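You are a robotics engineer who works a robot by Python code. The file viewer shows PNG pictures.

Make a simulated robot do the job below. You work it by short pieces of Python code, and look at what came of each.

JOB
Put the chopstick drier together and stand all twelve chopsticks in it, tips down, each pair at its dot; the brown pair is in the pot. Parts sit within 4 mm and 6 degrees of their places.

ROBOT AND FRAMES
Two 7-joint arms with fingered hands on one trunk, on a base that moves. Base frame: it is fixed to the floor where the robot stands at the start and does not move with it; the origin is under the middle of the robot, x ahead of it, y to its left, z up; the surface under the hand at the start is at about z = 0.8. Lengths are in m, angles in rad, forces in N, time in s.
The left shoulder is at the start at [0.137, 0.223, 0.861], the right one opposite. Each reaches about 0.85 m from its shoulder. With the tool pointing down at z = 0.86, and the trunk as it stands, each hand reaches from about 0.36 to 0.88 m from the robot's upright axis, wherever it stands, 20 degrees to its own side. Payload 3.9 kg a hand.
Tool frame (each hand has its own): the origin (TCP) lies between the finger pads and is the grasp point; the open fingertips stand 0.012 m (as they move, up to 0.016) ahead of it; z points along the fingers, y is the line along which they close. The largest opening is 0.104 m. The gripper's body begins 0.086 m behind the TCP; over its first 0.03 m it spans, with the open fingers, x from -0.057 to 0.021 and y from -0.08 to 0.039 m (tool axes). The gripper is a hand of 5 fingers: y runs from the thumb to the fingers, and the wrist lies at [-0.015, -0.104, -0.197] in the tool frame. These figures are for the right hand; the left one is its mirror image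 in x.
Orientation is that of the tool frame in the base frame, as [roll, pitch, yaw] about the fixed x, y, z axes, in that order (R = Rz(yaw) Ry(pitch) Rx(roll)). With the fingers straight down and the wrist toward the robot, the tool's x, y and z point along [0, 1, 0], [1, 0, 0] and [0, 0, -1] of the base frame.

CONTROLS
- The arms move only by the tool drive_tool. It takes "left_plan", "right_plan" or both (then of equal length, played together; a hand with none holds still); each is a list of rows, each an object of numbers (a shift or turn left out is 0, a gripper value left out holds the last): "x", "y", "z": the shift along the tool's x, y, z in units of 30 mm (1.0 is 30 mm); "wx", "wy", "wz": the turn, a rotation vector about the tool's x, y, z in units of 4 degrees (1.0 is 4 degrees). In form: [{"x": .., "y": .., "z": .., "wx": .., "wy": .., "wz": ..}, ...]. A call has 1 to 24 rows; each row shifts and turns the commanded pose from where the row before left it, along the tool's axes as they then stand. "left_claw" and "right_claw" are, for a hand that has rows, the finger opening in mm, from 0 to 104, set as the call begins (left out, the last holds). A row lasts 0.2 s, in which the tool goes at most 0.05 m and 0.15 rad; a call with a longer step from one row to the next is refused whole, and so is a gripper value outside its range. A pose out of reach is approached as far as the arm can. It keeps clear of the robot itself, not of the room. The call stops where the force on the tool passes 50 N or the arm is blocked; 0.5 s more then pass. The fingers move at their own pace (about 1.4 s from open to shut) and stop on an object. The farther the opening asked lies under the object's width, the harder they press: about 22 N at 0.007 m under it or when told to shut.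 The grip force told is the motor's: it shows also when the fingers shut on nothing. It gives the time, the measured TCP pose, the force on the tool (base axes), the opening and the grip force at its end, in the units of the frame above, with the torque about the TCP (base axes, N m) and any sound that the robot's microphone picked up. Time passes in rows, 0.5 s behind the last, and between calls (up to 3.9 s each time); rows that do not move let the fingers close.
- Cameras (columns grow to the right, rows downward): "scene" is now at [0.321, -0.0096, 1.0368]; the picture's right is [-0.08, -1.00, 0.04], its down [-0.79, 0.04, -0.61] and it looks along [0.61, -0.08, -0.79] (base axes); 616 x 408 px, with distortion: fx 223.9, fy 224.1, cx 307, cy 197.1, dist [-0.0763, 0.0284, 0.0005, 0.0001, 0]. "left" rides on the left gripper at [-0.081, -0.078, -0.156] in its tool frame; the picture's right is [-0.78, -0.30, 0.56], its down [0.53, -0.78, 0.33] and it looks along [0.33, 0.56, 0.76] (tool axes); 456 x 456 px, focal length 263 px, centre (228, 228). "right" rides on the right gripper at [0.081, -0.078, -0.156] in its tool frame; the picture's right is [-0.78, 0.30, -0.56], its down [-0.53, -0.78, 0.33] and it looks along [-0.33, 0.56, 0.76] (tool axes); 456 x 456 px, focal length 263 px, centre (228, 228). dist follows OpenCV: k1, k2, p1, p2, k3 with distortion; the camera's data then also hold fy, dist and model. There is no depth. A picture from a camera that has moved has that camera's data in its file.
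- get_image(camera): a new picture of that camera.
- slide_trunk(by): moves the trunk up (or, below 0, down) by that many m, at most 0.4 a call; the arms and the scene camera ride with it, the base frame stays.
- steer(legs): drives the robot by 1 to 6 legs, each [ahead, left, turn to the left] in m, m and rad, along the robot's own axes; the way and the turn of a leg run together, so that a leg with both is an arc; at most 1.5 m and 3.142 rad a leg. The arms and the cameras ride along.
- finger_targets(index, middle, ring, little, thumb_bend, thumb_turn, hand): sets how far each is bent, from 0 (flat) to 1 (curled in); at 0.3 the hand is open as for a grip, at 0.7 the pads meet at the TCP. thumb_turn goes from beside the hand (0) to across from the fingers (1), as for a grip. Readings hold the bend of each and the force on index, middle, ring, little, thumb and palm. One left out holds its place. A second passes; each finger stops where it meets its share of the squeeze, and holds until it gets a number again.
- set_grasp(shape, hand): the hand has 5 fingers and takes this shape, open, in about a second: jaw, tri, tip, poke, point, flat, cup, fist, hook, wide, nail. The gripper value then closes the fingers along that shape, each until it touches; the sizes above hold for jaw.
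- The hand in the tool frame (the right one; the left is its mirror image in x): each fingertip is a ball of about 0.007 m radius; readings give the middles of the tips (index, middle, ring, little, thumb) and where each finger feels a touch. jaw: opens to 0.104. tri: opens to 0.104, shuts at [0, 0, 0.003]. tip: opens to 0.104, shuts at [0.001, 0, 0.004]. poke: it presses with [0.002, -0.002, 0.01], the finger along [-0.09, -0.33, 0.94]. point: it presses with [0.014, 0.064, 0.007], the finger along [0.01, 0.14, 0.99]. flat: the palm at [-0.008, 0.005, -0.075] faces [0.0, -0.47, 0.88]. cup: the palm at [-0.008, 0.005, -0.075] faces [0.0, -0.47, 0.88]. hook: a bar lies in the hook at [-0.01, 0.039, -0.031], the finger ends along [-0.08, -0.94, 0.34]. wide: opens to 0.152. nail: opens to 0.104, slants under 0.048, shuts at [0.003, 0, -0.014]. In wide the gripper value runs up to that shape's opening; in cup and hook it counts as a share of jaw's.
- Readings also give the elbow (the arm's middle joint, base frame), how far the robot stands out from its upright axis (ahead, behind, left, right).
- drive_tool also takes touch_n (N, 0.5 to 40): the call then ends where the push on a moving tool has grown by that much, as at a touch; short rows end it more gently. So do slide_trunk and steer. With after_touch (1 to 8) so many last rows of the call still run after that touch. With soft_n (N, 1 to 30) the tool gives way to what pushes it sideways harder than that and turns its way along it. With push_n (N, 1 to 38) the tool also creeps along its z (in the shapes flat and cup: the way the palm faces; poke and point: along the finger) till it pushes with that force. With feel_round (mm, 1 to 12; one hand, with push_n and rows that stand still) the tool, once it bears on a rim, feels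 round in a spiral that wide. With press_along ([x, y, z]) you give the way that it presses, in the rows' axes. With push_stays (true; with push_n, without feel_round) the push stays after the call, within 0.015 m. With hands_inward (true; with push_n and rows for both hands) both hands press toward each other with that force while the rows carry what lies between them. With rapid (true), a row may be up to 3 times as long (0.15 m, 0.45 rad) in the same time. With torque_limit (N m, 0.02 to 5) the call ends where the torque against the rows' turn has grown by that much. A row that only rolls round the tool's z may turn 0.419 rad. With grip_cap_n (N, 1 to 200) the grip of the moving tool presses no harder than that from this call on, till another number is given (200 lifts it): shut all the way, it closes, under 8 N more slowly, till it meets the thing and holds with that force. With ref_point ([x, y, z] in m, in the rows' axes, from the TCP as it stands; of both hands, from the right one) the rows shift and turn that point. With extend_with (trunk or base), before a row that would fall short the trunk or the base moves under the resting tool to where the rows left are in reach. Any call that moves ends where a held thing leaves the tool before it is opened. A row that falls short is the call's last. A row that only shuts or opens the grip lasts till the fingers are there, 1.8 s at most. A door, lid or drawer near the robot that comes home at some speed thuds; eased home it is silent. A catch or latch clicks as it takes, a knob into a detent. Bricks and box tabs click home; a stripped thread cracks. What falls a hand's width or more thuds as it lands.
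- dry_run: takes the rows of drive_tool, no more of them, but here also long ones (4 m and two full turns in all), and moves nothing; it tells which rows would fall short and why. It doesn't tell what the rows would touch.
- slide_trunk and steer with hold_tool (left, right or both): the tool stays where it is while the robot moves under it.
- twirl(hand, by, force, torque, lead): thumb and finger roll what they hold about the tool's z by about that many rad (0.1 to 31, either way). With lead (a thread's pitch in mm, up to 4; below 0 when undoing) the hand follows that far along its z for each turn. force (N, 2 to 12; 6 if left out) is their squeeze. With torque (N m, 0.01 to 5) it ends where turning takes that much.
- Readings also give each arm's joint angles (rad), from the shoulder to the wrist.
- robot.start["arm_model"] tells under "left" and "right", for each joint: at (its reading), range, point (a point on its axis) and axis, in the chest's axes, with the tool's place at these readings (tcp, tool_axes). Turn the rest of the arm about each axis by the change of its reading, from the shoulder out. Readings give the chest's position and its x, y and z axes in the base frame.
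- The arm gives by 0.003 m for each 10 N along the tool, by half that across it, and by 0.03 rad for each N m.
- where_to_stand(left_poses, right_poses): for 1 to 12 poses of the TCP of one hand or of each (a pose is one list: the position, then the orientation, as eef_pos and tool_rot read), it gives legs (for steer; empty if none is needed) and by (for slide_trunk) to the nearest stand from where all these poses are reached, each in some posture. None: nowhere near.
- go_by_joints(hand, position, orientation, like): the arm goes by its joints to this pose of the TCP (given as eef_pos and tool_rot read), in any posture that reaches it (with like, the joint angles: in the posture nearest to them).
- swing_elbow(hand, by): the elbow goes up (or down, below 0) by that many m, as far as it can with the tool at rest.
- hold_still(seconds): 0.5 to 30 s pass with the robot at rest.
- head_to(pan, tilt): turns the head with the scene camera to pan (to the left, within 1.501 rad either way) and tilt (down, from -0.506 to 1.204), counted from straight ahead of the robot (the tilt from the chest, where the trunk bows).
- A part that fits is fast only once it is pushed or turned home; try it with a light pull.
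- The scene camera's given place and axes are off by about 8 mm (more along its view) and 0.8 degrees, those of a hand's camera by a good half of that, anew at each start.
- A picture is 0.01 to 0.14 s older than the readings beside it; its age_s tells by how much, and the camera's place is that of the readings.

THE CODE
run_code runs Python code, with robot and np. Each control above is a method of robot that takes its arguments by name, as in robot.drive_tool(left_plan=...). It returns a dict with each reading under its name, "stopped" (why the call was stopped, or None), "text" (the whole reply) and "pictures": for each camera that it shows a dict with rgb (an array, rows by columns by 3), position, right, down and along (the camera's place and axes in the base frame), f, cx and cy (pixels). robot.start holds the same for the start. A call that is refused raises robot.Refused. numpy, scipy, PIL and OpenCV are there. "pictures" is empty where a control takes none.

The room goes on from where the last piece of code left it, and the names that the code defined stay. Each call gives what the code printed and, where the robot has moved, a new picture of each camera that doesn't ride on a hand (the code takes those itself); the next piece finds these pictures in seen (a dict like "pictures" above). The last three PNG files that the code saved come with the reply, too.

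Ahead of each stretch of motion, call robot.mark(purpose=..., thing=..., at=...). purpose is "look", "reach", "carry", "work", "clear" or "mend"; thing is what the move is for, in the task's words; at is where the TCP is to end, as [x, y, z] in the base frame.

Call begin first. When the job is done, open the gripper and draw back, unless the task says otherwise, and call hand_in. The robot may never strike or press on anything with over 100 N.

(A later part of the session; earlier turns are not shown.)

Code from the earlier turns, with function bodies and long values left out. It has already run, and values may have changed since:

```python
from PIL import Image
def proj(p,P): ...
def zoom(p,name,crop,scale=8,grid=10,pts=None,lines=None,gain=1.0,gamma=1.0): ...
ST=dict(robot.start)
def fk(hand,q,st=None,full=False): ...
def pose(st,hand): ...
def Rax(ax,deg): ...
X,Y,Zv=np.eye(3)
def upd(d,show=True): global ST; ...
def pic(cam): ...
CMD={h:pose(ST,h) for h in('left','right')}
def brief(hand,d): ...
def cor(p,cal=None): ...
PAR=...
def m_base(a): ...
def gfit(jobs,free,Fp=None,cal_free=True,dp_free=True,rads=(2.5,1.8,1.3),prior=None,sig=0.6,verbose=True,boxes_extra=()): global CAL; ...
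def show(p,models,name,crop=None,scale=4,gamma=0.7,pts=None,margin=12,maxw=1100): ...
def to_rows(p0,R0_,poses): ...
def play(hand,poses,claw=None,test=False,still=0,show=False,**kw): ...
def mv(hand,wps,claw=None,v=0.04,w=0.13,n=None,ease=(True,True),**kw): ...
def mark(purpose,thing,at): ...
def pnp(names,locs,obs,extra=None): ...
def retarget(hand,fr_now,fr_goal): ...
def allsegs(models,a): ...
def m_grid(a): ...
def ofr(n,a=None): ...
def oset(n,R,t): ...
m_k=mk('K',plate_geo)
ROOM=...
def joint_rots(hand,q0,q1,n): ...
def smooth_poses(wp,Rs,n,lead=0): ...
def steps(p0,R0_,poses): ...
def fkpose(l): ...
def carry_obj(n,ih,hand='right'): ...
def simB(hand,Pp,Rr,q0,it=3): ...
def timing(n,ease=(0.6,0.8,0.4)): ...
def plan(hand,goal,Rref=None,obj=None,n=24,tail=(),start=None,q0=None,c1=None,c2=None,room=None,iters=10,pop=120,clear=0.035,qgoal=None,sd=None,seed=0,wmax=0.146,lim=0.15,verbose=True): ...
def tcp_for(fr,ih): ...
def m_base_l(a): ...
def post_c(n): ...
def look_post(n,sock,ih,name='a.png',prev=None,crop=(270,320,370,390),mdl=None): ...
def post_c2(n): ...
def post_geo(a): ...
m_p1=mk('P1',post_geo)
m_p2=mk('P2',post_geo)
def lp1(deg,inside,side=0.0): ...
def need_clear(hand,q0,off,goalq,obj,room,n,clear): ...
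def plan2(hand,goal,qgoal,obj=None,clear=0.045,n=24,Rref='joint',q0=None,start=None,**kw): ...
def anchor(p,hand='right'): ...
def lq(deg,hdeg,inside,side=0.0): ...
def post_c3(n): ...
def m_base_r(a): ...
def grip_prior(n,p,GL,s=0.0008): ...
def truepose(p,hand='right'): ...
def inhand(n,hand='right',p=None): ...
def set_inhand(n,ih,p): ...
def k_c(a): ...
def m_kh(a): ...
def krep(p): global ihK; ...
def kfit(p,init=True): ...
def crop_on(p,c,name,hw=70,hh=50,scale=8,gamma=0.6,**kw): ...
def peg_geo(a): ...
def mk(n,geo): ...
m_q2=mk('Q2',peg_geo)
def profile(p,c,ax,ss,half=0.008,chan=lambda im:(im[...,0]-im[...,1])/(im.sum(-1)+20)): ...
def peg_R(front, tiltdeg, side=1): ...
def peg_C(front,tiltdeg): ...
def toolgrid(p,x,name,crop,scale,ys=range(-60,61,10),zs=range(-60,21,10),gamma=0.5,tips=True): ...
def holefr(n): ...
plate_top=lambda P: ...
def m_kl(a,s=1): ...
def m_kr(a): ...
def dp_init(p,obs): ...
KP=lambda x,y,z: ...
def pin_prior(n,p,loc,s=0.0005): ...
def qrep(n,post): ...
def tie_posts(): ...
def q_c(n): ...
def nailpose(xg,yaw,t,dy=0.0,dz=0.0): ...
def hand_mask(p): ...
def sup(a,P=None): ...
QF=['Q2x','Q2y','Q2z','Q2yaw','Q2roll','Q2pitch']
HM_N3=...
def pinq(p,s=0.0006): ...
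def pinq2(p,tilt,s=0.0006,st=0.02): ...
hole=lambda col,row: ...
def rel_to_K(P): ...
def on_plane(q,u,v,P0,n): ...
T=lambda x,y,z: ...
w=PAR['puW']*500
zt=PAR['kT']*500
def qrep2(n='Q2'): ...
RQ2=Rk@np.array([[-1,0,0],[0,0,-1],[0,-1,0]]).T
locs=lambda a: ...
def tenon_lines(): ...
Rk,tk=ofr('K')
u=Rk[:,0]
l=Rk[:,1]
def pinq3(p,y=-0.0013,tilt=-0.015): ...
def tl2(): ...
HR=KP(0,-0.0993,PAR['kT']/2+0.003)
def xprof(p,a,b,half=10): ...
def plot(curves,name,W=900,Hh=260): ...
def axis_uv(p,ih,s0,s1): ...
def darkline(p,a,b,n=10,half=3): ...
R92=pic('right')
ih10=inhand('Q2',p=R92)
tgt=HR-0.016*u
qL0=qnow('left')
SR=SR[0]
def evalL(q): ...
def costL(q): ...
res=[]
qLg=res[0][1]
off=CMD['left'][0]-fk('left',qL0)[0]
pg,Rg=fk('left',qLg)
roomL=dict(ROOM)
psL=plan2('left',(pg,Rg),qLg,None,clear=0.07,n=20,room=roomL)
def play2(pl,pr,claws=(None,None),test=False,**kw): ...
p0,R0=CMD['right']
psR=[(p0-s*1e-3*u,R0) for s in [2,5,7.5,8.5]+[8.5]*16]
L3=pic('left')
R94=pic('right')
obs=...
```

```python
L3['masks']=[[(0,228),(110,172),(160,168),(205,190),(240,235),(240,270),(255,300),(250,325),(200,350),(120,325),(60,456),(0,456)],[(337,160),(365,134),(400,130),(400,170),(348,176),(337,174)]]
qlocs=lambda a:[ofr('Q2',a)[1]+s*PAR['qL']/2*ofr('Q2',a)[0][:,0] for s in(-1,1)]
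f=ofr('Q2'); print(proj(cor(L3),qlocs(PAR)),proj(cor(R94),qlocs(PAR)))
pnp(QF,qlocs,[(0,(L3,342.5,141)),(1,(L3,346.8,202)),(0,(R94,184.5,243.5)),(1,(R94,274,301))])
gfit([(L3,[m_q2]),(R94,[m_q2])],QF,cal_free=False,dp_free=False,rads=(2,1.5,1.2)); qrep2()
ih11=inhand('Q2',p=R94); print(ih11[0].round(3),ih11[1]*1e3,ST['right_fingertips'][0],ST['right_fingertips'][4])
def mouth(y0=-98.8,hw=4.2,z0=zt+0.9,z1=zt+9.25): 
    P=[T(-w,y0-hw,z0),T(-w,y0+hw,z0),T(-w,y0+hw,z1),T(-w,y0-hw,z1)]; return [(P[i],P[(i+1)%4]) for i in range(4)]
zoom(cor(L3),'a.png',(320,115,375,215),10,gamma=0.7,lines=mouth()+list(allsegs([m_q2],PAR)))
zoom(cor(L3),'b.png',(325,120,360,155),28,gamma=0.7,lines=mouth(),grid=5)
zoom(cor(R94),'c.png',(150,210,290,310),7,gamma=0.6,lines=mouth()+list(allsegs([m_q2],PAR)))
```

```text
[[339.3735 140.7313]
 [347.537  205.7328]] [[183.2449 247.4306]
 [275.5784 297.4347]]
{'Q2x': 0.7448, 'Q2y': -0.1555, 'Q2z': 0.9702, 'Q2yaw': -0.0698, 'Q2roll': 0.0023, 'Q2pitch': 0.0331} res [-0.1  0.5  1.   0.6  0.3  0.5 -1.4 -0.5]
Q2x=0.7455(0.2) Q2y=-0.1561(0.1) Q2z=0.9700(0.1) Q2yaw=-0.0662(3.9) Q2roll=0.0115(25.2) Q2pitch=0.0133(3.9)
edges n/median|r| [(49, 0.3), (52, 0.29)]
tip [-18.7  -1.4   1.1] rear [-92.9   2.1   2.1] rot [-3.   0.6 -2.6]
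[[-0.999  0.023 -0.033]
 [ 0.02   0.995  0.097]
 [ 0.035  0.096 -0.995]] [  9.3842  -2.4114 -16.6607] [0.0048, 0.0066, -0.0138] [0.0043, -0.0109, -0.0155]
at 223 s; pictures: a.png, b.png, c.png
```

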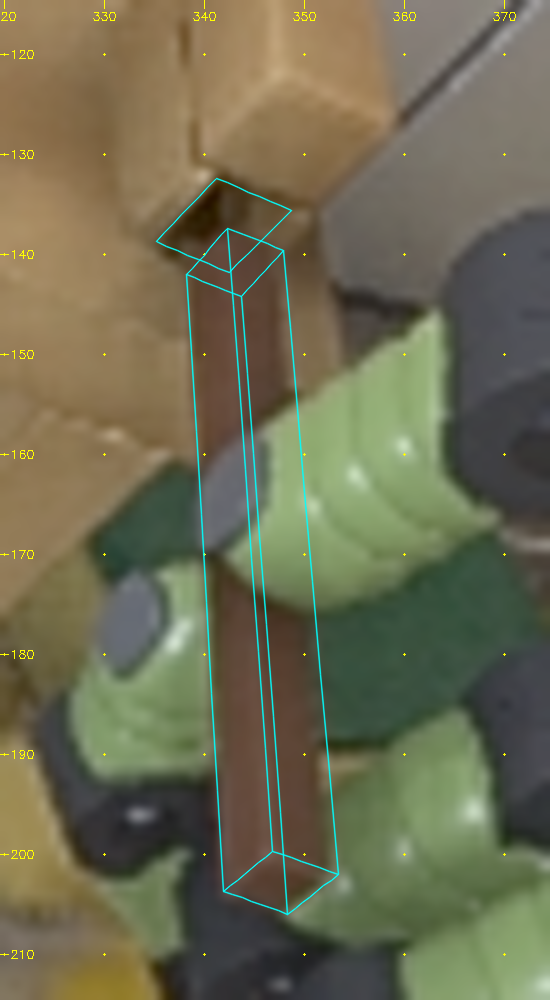

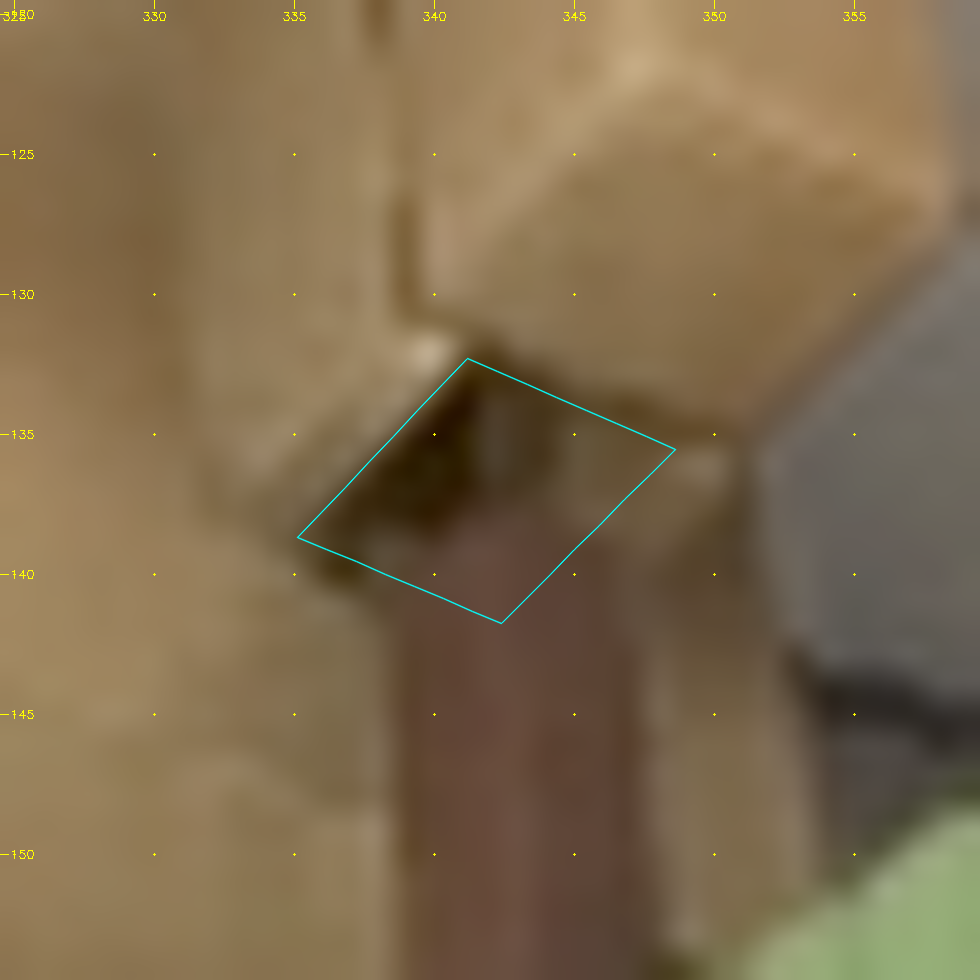

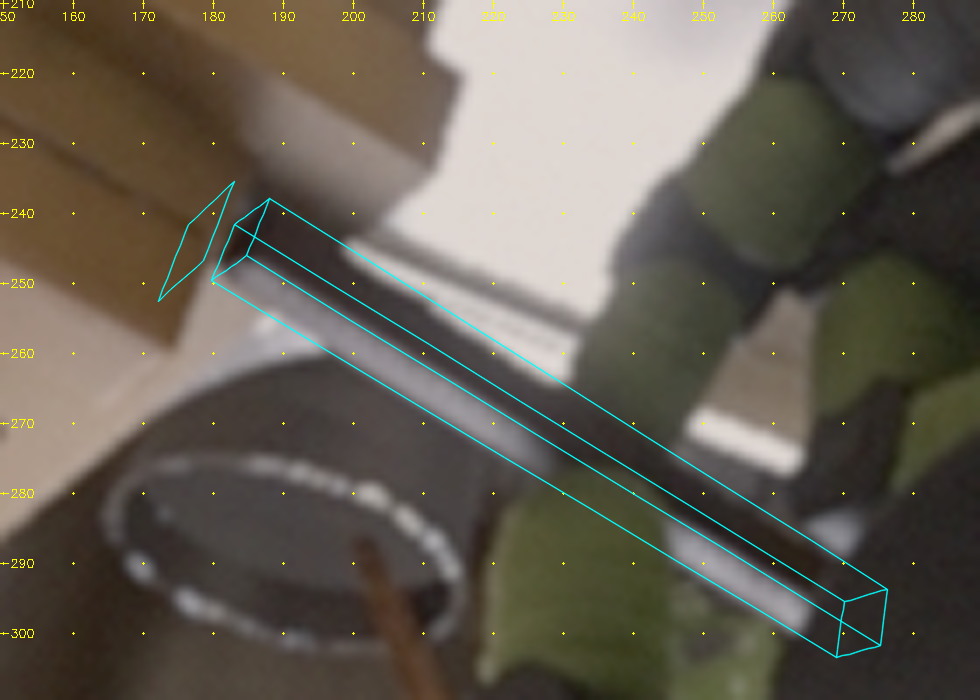

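```python
HC=KP(0,-0.0989,PAR['kT']/2+0.0051)
def peg_goal(xtip,roll=0):
    return (Rax(u,roll)@RQ2,HC+(xtip-PAR['qL']/2)*u)
def stereo_peg(Rp,Lp,ih,dpR,dpL):
    Rp['masks']=[HM_N3]; Rp['dp']=dpR.copy(); Lp['masks']=L3['masks']; Lp['dp']=dpL.copy()
    gfit([(Lp,[m_k,m_kh,m_base,m_grid,m_p1,m_p2])],[],cal_free=False,dp_free=True,rads=(2.5,1.5,1.2))
    gfit([(Rp,[m_kr,m_p1,m_base_r])],[],cal_free=False,dp_free=True,rads=(3,2,1.5))
    set_inhand('Q2',ih,Rp); qrep2()
    gfit([(Lp,[m_q2]),(Rp,[m_q2])],QF,cal_free=False,dp_free=False,rads=(2.5,1.5,1.2)); qrep2()
    ihx=inhand('Q2',p=Rp); print(ihx[0][:,0].round(3),ihx[1]*1e3,ST['right_fingertips'][0],ST['right_fingertips'][4])
    zoom(cor(Lp),'a.png',(320,115,375,215),10,gamma=0.7,lines=mouth()+list(allsegs([m_q2],PAR)))
    zoom(cor(Lp),'b.png',(325,120,360,155),28,gamma=0.7,grid=5)
    zoom(cor(Rp),'c.png',(130,200,290,310),7,gamma=0.6,lines=mouth()+list(allsegs([m_q2],PAR)))
    return ihx
g=retarget('right',ofr('Q2'),peg_goal(-0.0187,roll=-1.5))
mark('mend','second peg',g[0])
d=mv('right',[g],n=3,still=1)
R95=pic('right'); L4=pic('left'); ih12=stereo_peg(R95,L4,ih11,R94['dp'],L3['dp'])
```

```text
t 224.0 stopped None pos [ 0.7393 -0.1414  0.9671] err [ 0.0009 -0.0006  0.001 ] rot err [ 0.007  0.003 -0.005] F [0.3, 0.0, -0.7] T [0.02, 0.02, -0.01] open 0.0026 grip 7.1
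   q [1.735, 1.084, -1.415, 0.979, 2.241, -1.417, 1.932] elbow [0.4227, -0.3972, 1.0638] ff [5.6, 0.0, 0.0, 0.0, 5.6, 0.0]
   >> right joints allow a turn about the tool's z of: [0.524, -1.396]

edges n/median|r| [(608, 0.27)]
dp [[-1.8, -1.4, 2.6, 1.3, -3.1, -0.5]]

edges n/median|r| [(222, 0.32)]
dp [[-1.3, 2.1, 0.6, 2.5, 0.9, -0.4]]
tip [-18.   -0.2   1.9] rear [-92.3   0.1   2.1] rot [-0.9 -0.1 -0.1]
Q2x=0.7458(0.2) Q2y=-0.1564(0.1) Q2z=0.9705(0.1) Q2yaw=0.0101(3.8) Q2roll=0.0107(23.0) Q2pitch=-0.0051(3.7)
edges n/median|r| [(50, 0.32), (54, 0.31)]
tip [-18.3   0.3   2.1] rear [-92.6  -0.1   2. ] rot [-0.3 -0.4  0.5]
[-0.999  0.025  0.026] [  9.0772  -2.4853 -16.5563] [0.0048, 0.0066, -0.0138] [0.0035, -0.0118, -0.0153]
at 224 s; pictures: scene, a.png, b.png, c.png
```

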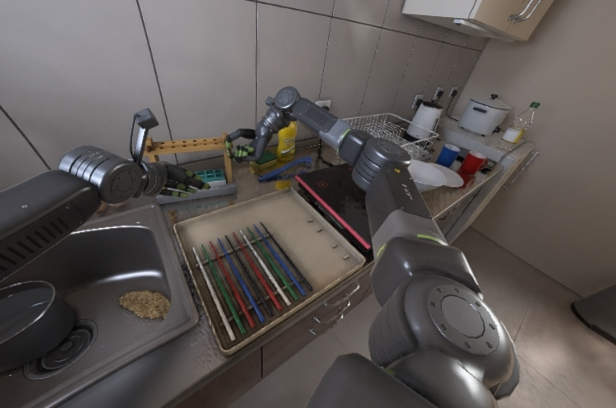

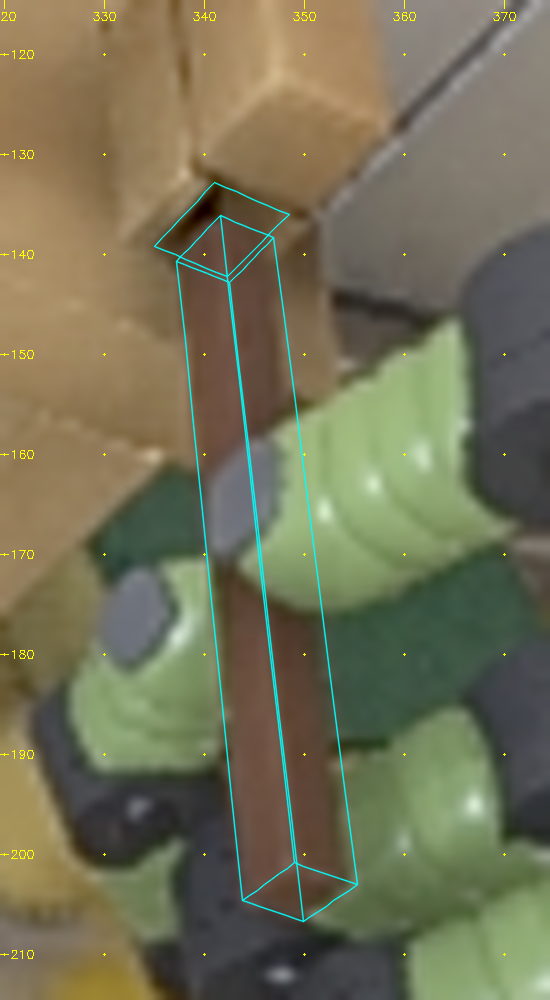

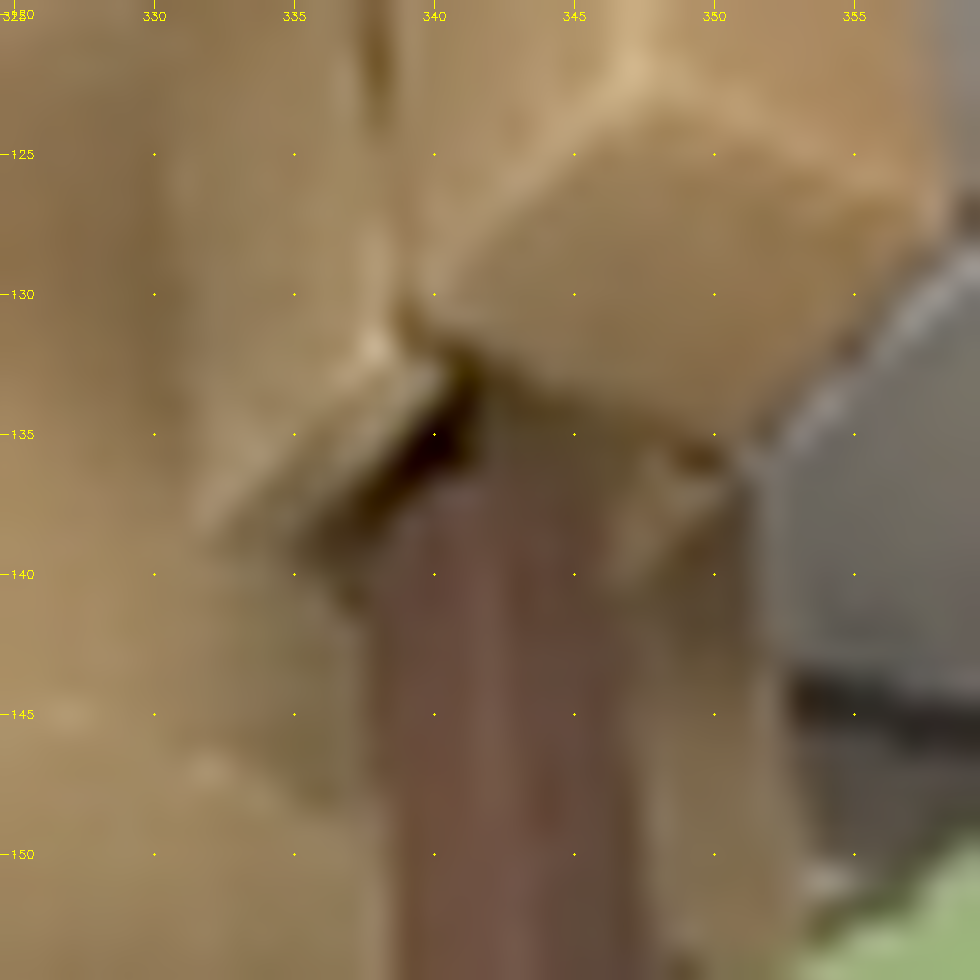

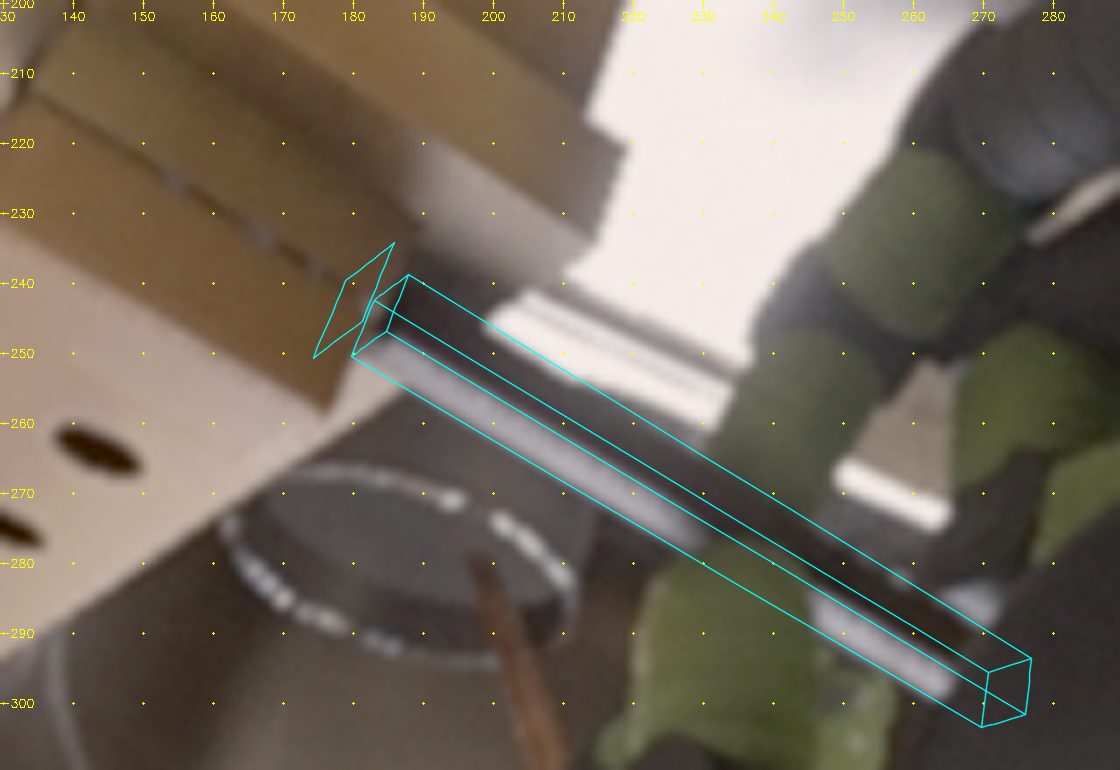

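```python
p0,R0=CMD['right']
mark('work','second peg',p0+0.025*u)
d=play('right',[(p0+s*1e-3*u,R0) for s in(1.2,3,5,7,8)],touch_n=1.5)
R96=pic('right'); L5=pic('left'); L5['dp']=L4['dp'].copy(); R96['dp']=R95['dp'].copy()
print(ST['right_fingertips'][0],ST['right_fingertips'][4])
zoom(cor(L5),'a.png',(300,95,385,215),9,gamma=0.7,lines=mouth())
zoom(cor(L5),'b.png',(325,115,360,150),28,gamma=0.7,grid=5)
zoom(cor(R96),'c.png',(130,200,290,310),7,gamma=0.6,lines=mouth())
```

```text
t 226.3 stopped None pos [ 0.7452 -0.1433  0.9673] err [-0.0012 -0.0019  0.0012] rot err [ 0.005  0.003 -0.007] F [0.4, 0.1, 0.4] T [-0.01, 0.01, 0.03] open 0.0026 grip 7.7
   q [1.738, 1.059, -1.412, 0.93, 2.238, -1.435, 1.916] elbow [0.4258, -0.3874, 1.06] ff [5.6, 0.0, 0.1, 0.0, 5.5, 0.0]
   >> right joints allow a turn about the tool's z of: [0.349, -2.967]
[0.0048, 0.0066, -0.0138] [0.0035, -0.0118, -0.0153]
at 226 s; pictures: scene, a.png, b.png, c.png
```

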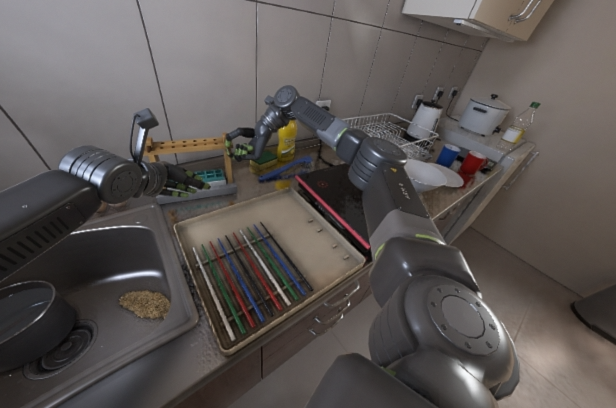

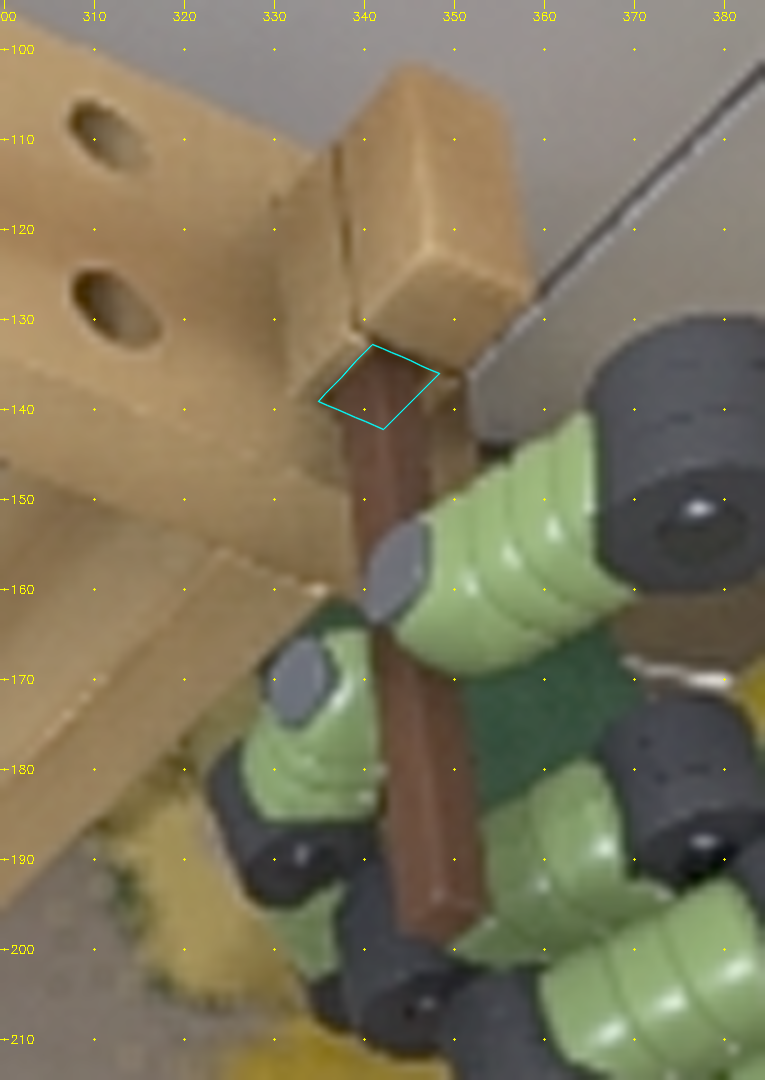

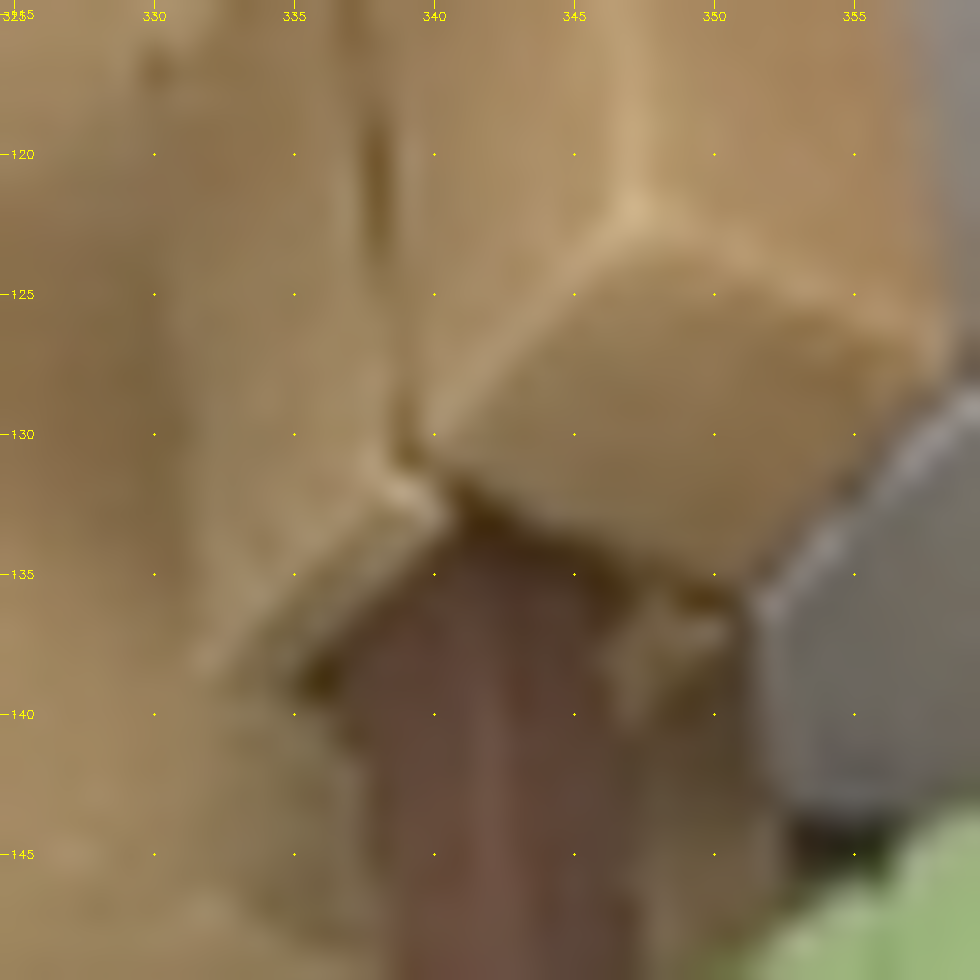

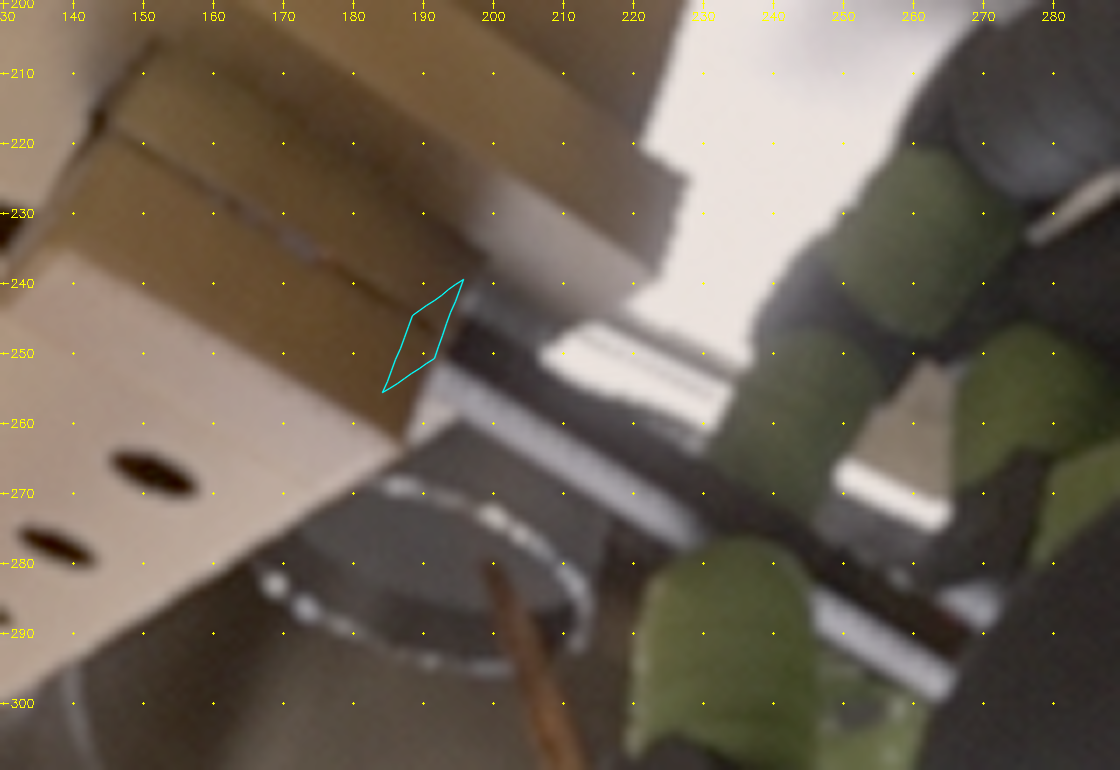

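```python
p0,R0=CMD['right']
d=play('right',[(p0+s*1e-3*u,R0) for s in(2,6,10,13.5,15.5)],touch_n=1.5)
R97=pic('right'); L6=pic('left'); L6['dp']=L4['dp'].copy(); R97['dp']=R95['dp'].copy()
print(ST['right_fingertips'][0],ST['right_fingertips'][4])
zoom(cor(L6),'a.png',(300,95,385,215),9,gamma=0.7,lines=mouth())
zoom(cor(R97),'c.png',(130,200,290,310),7,gamma=0.6,lines=mouth())
```

```text
t 227.8 stopped None pos [ 0.7623 -0.1431  0.9667] err [ 0.0005 -0.0005  0.0005] rot err [ 0.002 -0.002 -0.006] F [0.6, 0.2, 0.2] T [0.0, -0.03, -0.01] open 0.0026 grip 7.3
   q [1.745, 0.993, -1.407, 0.801, 2.225, -1.477, 1.864] elbow [0.4413, -0.3721, 1.0605] ff [5.6, 0.1, 0.0, 0.0, 5.5, 0.1]
   >> right joints allow a turn about the tool's z of: [0.175, -2.793]
[0.0048, 0.0066, -0.0138] [0.0035, -0.0118, -0.0153]
at 228 s; pictures: scene, a.png, c.png
```

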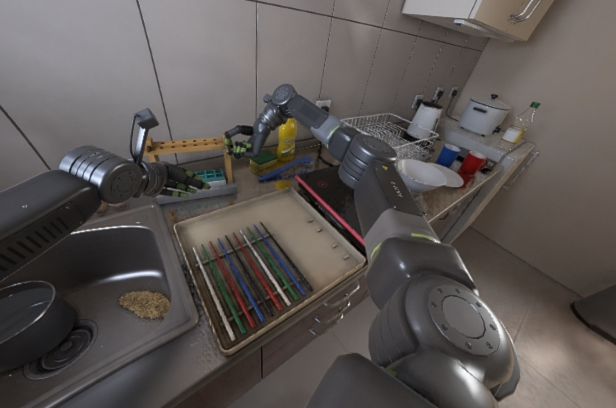

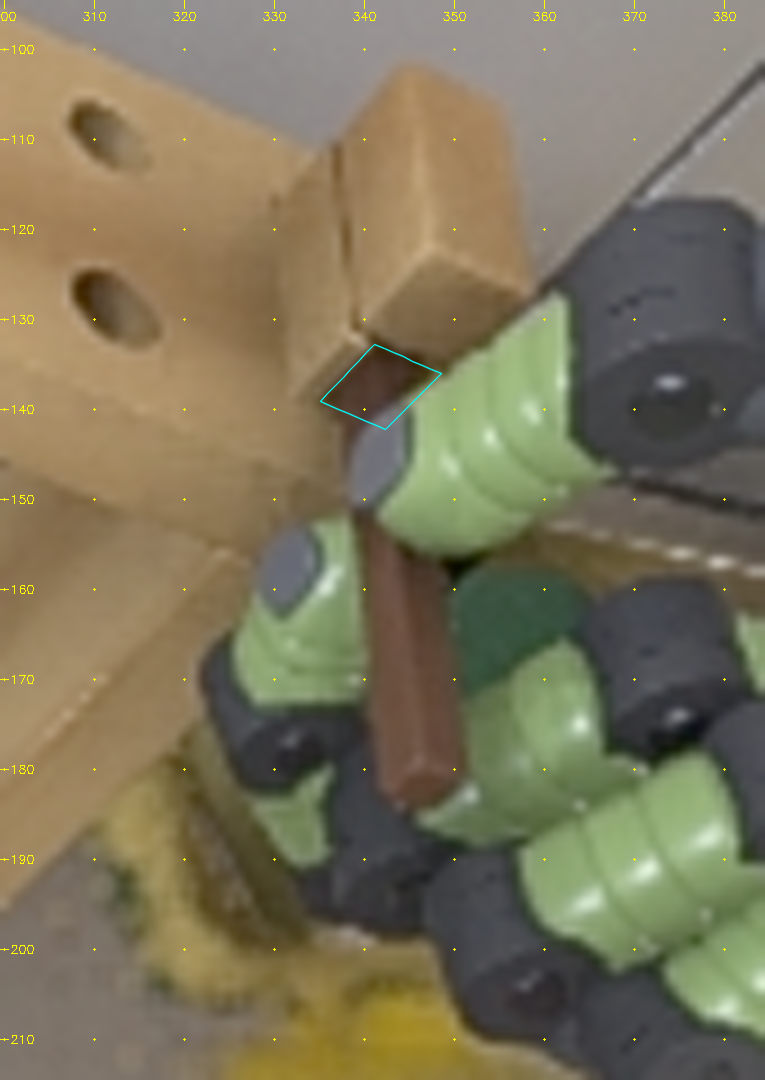

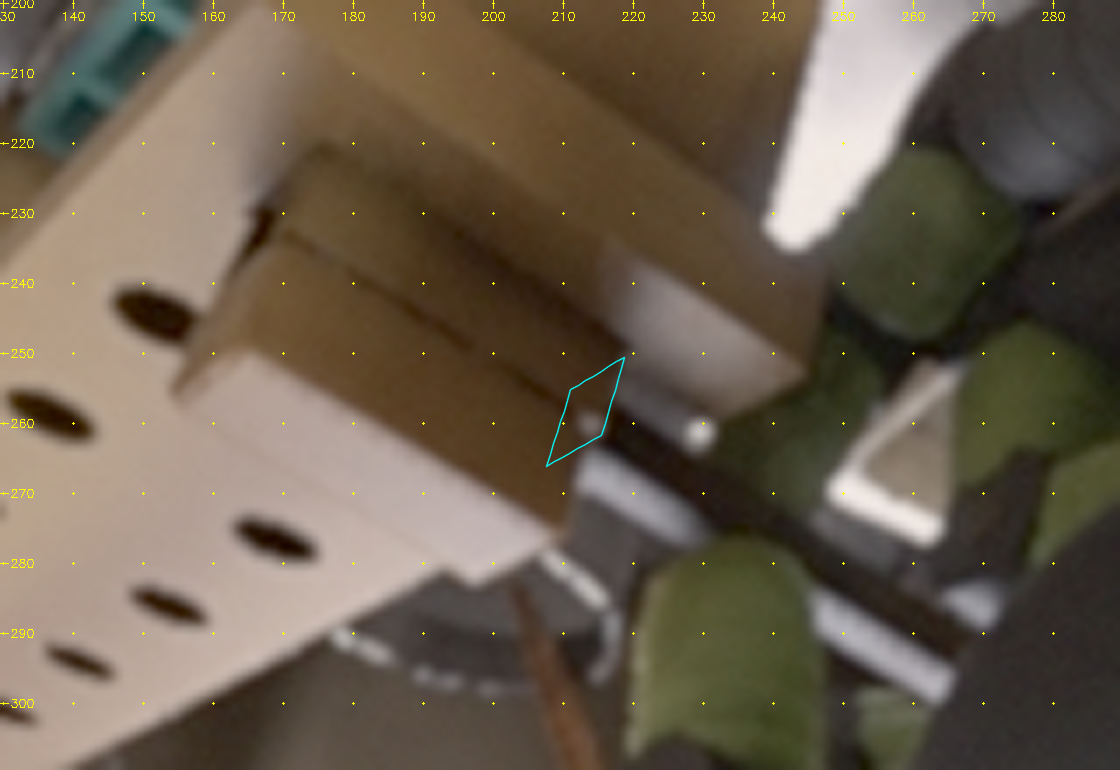

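```python
p0,R0=CMD['right']
mark('work','second peg',p0-0.044*u-0.004*Zv)
d=play('right',[(p0-0.0005*u-0.0005*Zv,R0),(p0-0.001*u-0.001*Zv,R0),(p0-0.002*u-0.002*Zv,R0),(p0-0.008*u-0.0025*Zv,R0),(p0-0.02*u-0.003*Zv,R0),(p0-0.033*u-0.004*Zv,R0),(p0-0.042*u-0.004*Zv,R0),(p0-0.044*u-0.004*Zv,R0)],claw=15)
R98=pic('right'); L7=pic('left'); L7['dp']=L4['dp'].copy(); R98['dp']=R95['dp'].copy()
print(ST['right_fingertips'])
zoom(cor(L7),'a.png',(300,95,385,235),8,gamma=0.7,lines=mouth())
zoom(cor(R98),'c.png',(110,180,290,330),6,gamma=0.6,lines=mouth())
```

```text
t 230.5 stopped None pos [ 0.717  -0.1381  0.9625] err [-0.001   0.0011  0.0005] rot err [-0.    -0.003 -0.004] F [0.5, -0.6, -0.9] T [-0.03, 0.01, 0.01] open 0.0166 grip 0.0
   q [1.7, 1.166, -1.389, 1.147, 2.225, -1.358, 1.997] elbow [0.4091, -0.4175, 1.0546] ff [0.1, 0.1, 0.0, 0.0, 0.1, 0.0]
   >> right joints allow a turn about the tool's z of: [0.698, -1.222]
[[0.0033, 0.0157, -0.0141], [-0.0091, -0.0043, -0.0472], [-0.0246, -0.0062, -0.0559], [-0.0368, -0.0079, -0.0617], [0.0031, -0.0167, -0.0151]]
at 230 s; pictures: scene, a.png, c.png
```

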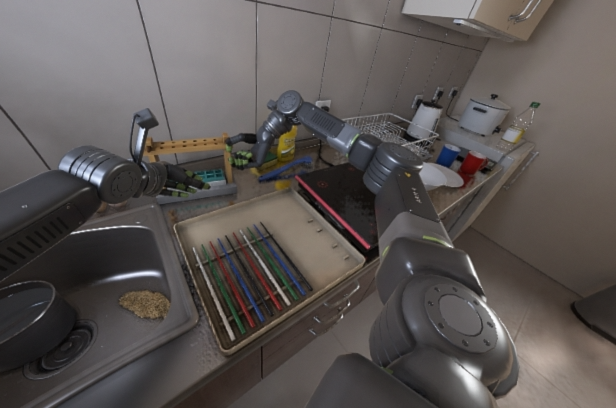

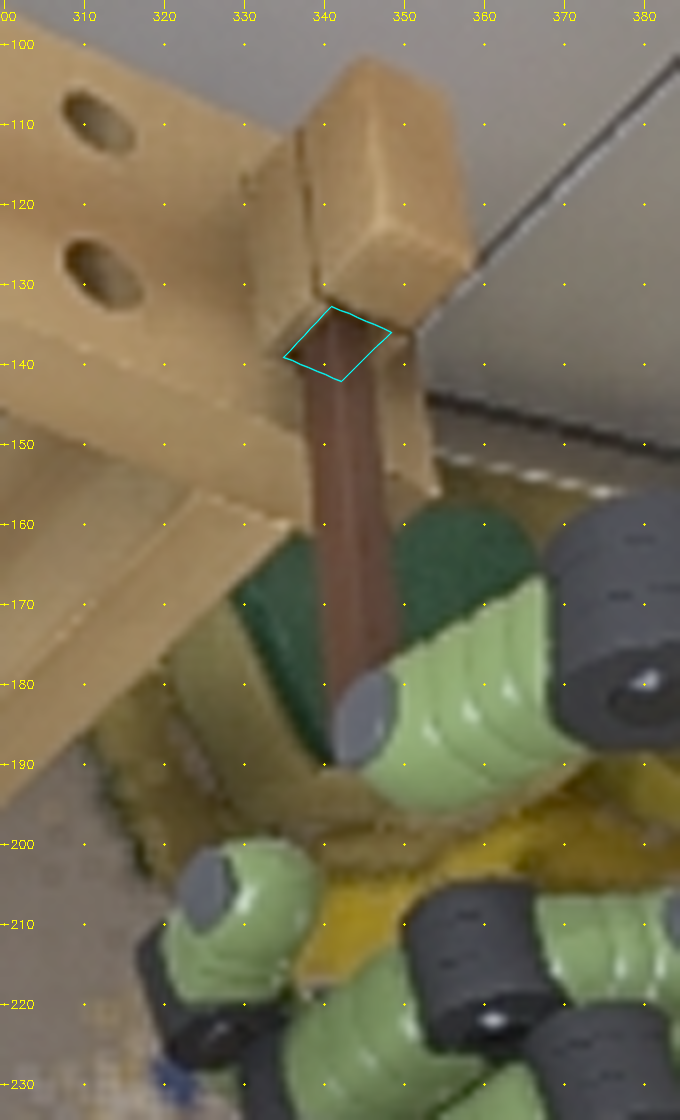

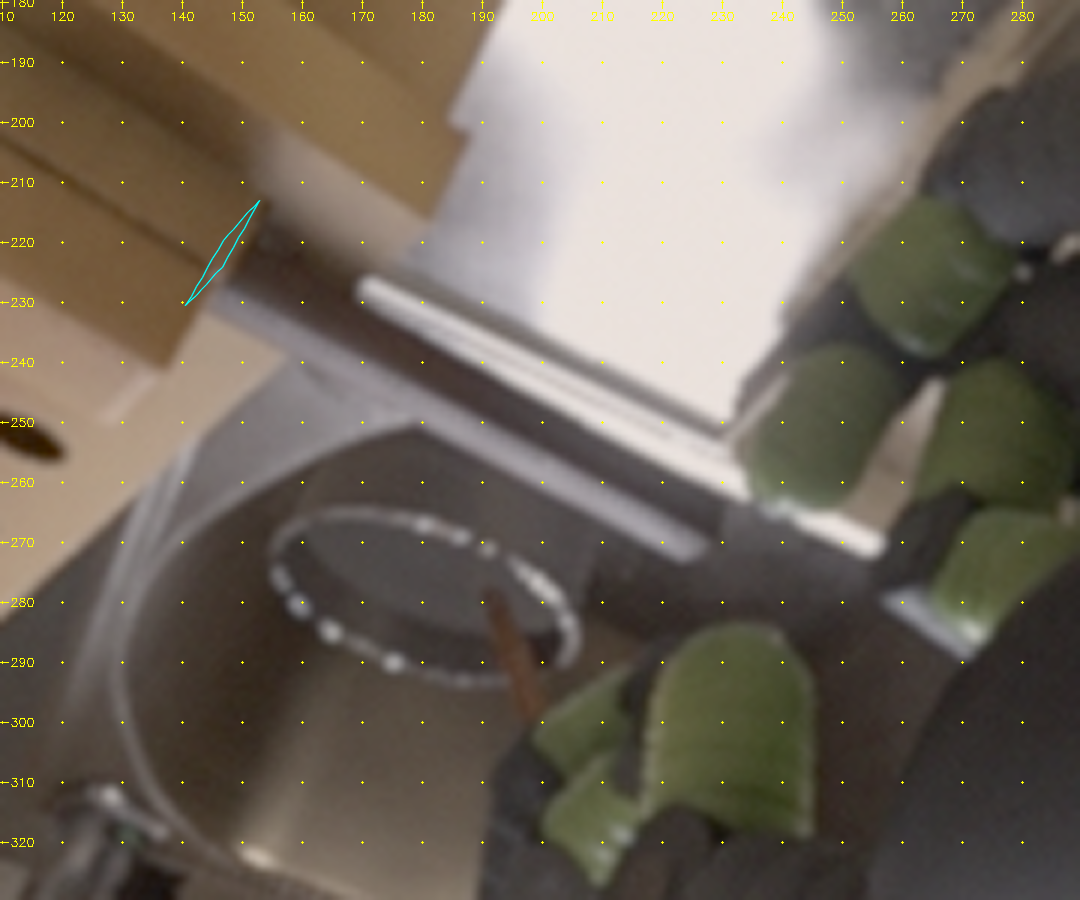

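```python
R98['masks']=[[(233,266),(233,240),(250,210),(290,180),(456,150),(456,456),(185,456),(188,300),(230,280),(256,280)]]
L7['masks']=[L3['masks'][0],[(338,182),(366,164),(400,150),(400,240),(315,240),(315,198),(338,196)]]
gfit([(L7,[m_k,m_kh,m_base,m_grid,m_p1,m_p2])],[],cal_free=False,dp_free=True,rads=(2.5,1.5,1.2))
gfit([(R98,[m_kr,m_p1,m_base_r])],[],cal_free=False,dp_free=True,rads=(3,2,1.5))
oset('Q2',Rax(l,-5)@RQ2,HC-0.032*u-0.0025*Zv)
gfit([(L7,[m_q2]),(R98,[m_q2])],QF,cal_free=False,dp_free=False,rads=(3,2,1.2)); qrep2()
pos,R=truepose(R98); idx=pos+R@np.array(ST['right_fingertips'][0]); print('index',(Rk.T@(idx-HR)*1e3).round(1),'thumb',(Rk.T@(pos+R@np.array(ST['right_fingertips'][4])-HR)*1e3).round(1))
zoom(cor(L7),'a.png',(300,95,385,235),8,gamma=0.7,lines=list(allsegs([m_q2],PAR)),pts=[idx])
zoom(cor(R98),'c.png',(110,180,290,330),6,gamma=0.6,lines=list(allsegs([m_q2],PAR)),pts=[idx])
```

```text
edges n/median|r| [(612, 0.28)]
dp [[-1.9, -1.2, 2.5, 0.8, -3.5, -0.7]]

edges n/median|r| [(189, 0.29)]
dp [[-1.0, 2.1, -2.4, 3.0, -1.1, 1.9]]
Q2x=0.7683(0.7) Q2y=-0.1568(0.1) Q2z=0.9676(0.1) Q2yaw=-0.0343(5.4) Q2roll=-0.0321(21.8) Q2pitch=0.0010(4.3)
edges n/median|r| [(34, 0.53), (54, 0.2)]
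tip [4.  0.3 2.3] rear [-70.    2.6  -4.2] rot [-1.7 -5.3 -1.8]
index [-83.8   1.5 -20.1] thumb [-83.5   4.4  12.2]
at 230 s; pictures: a.png, c.png
```

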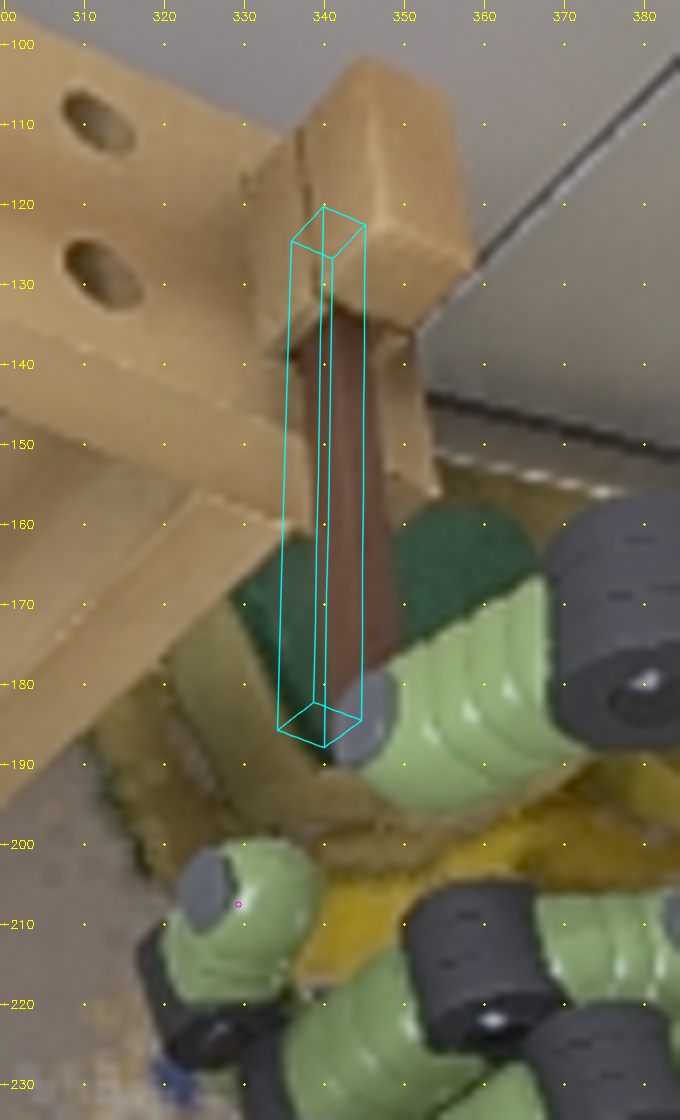

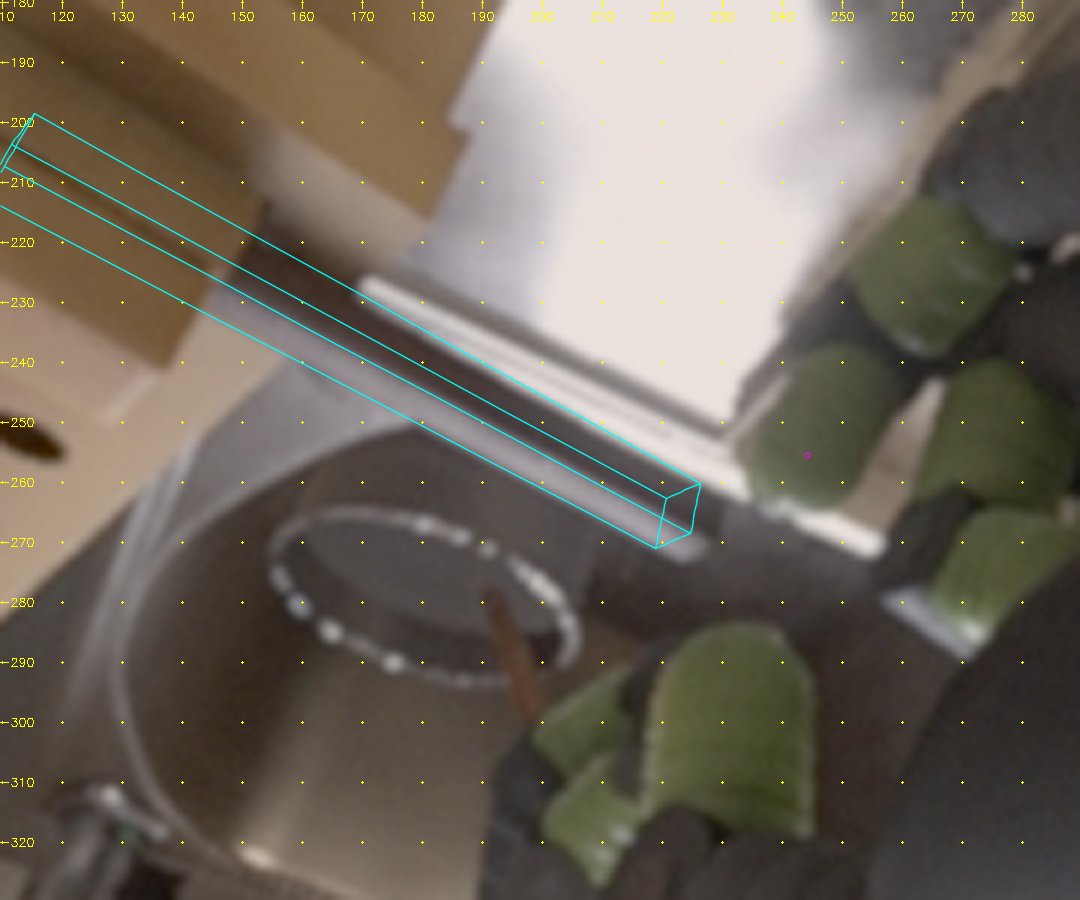

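```python
ql2=lambda a:[ofr('Q2',a)[1]+s*ofr('Q2',a)[0][:,0] for s in(-0.015,PAR['qL']/2)]
oset('Q2',Rax(l,-3)@RQ2,HC-0.033*u-0.0015*Zv)
pnp(QF,ql2,[(0,(L7,341.7,139.5)),(1,(L7,345.6,186)),(0,(R98,147,222.7)),(1,(R98,227,268))])
gfit([(L7,[m_q2]),(R98,[m_q2])],QF,cal_free=False,dp_free=False,rads=(1.5,1.2)); qrep2()
zoom(cor(L7),'a.png',(300,95,385,235),8,gamma=0.7,lines=list(allsegs([m_q2],PAR)),pts=[idx])
zoom(cor(R98),'c.png',(110,180,290,330),6,gamma=0.6,lines=list(allsegs([m_q2],PAR)),pts=[idx])
```

```text
{'Q2x': 0.769, 'Q2y': -0.1593, 'Q2z': 0.9685, 'Q2yaw': 0.0418, 'Q2roll': -0.0008, 'Q2pitch': 0.0204} res [-0.3  0.6  1.1 -1.6  1.8  1.4 -1.6 -1.8]
Q2x=0.7699(0.4) Q2y=-0.1589(0.1) Q2z=0.9687(0.1) Q2yaw=0.0363(4.9) Q2roll=-0.0446(22.9) Q2pitch=0.0206(4.2)
edges n/median|r| [(56, 0.29), (51, 0.29)]
tip [5.9 0.9 1.5] rear [-68.3  -2.   -1.1] rot [-2.4 -2.3  2.3]
at 230 s; pictures: a.png, c.png
```

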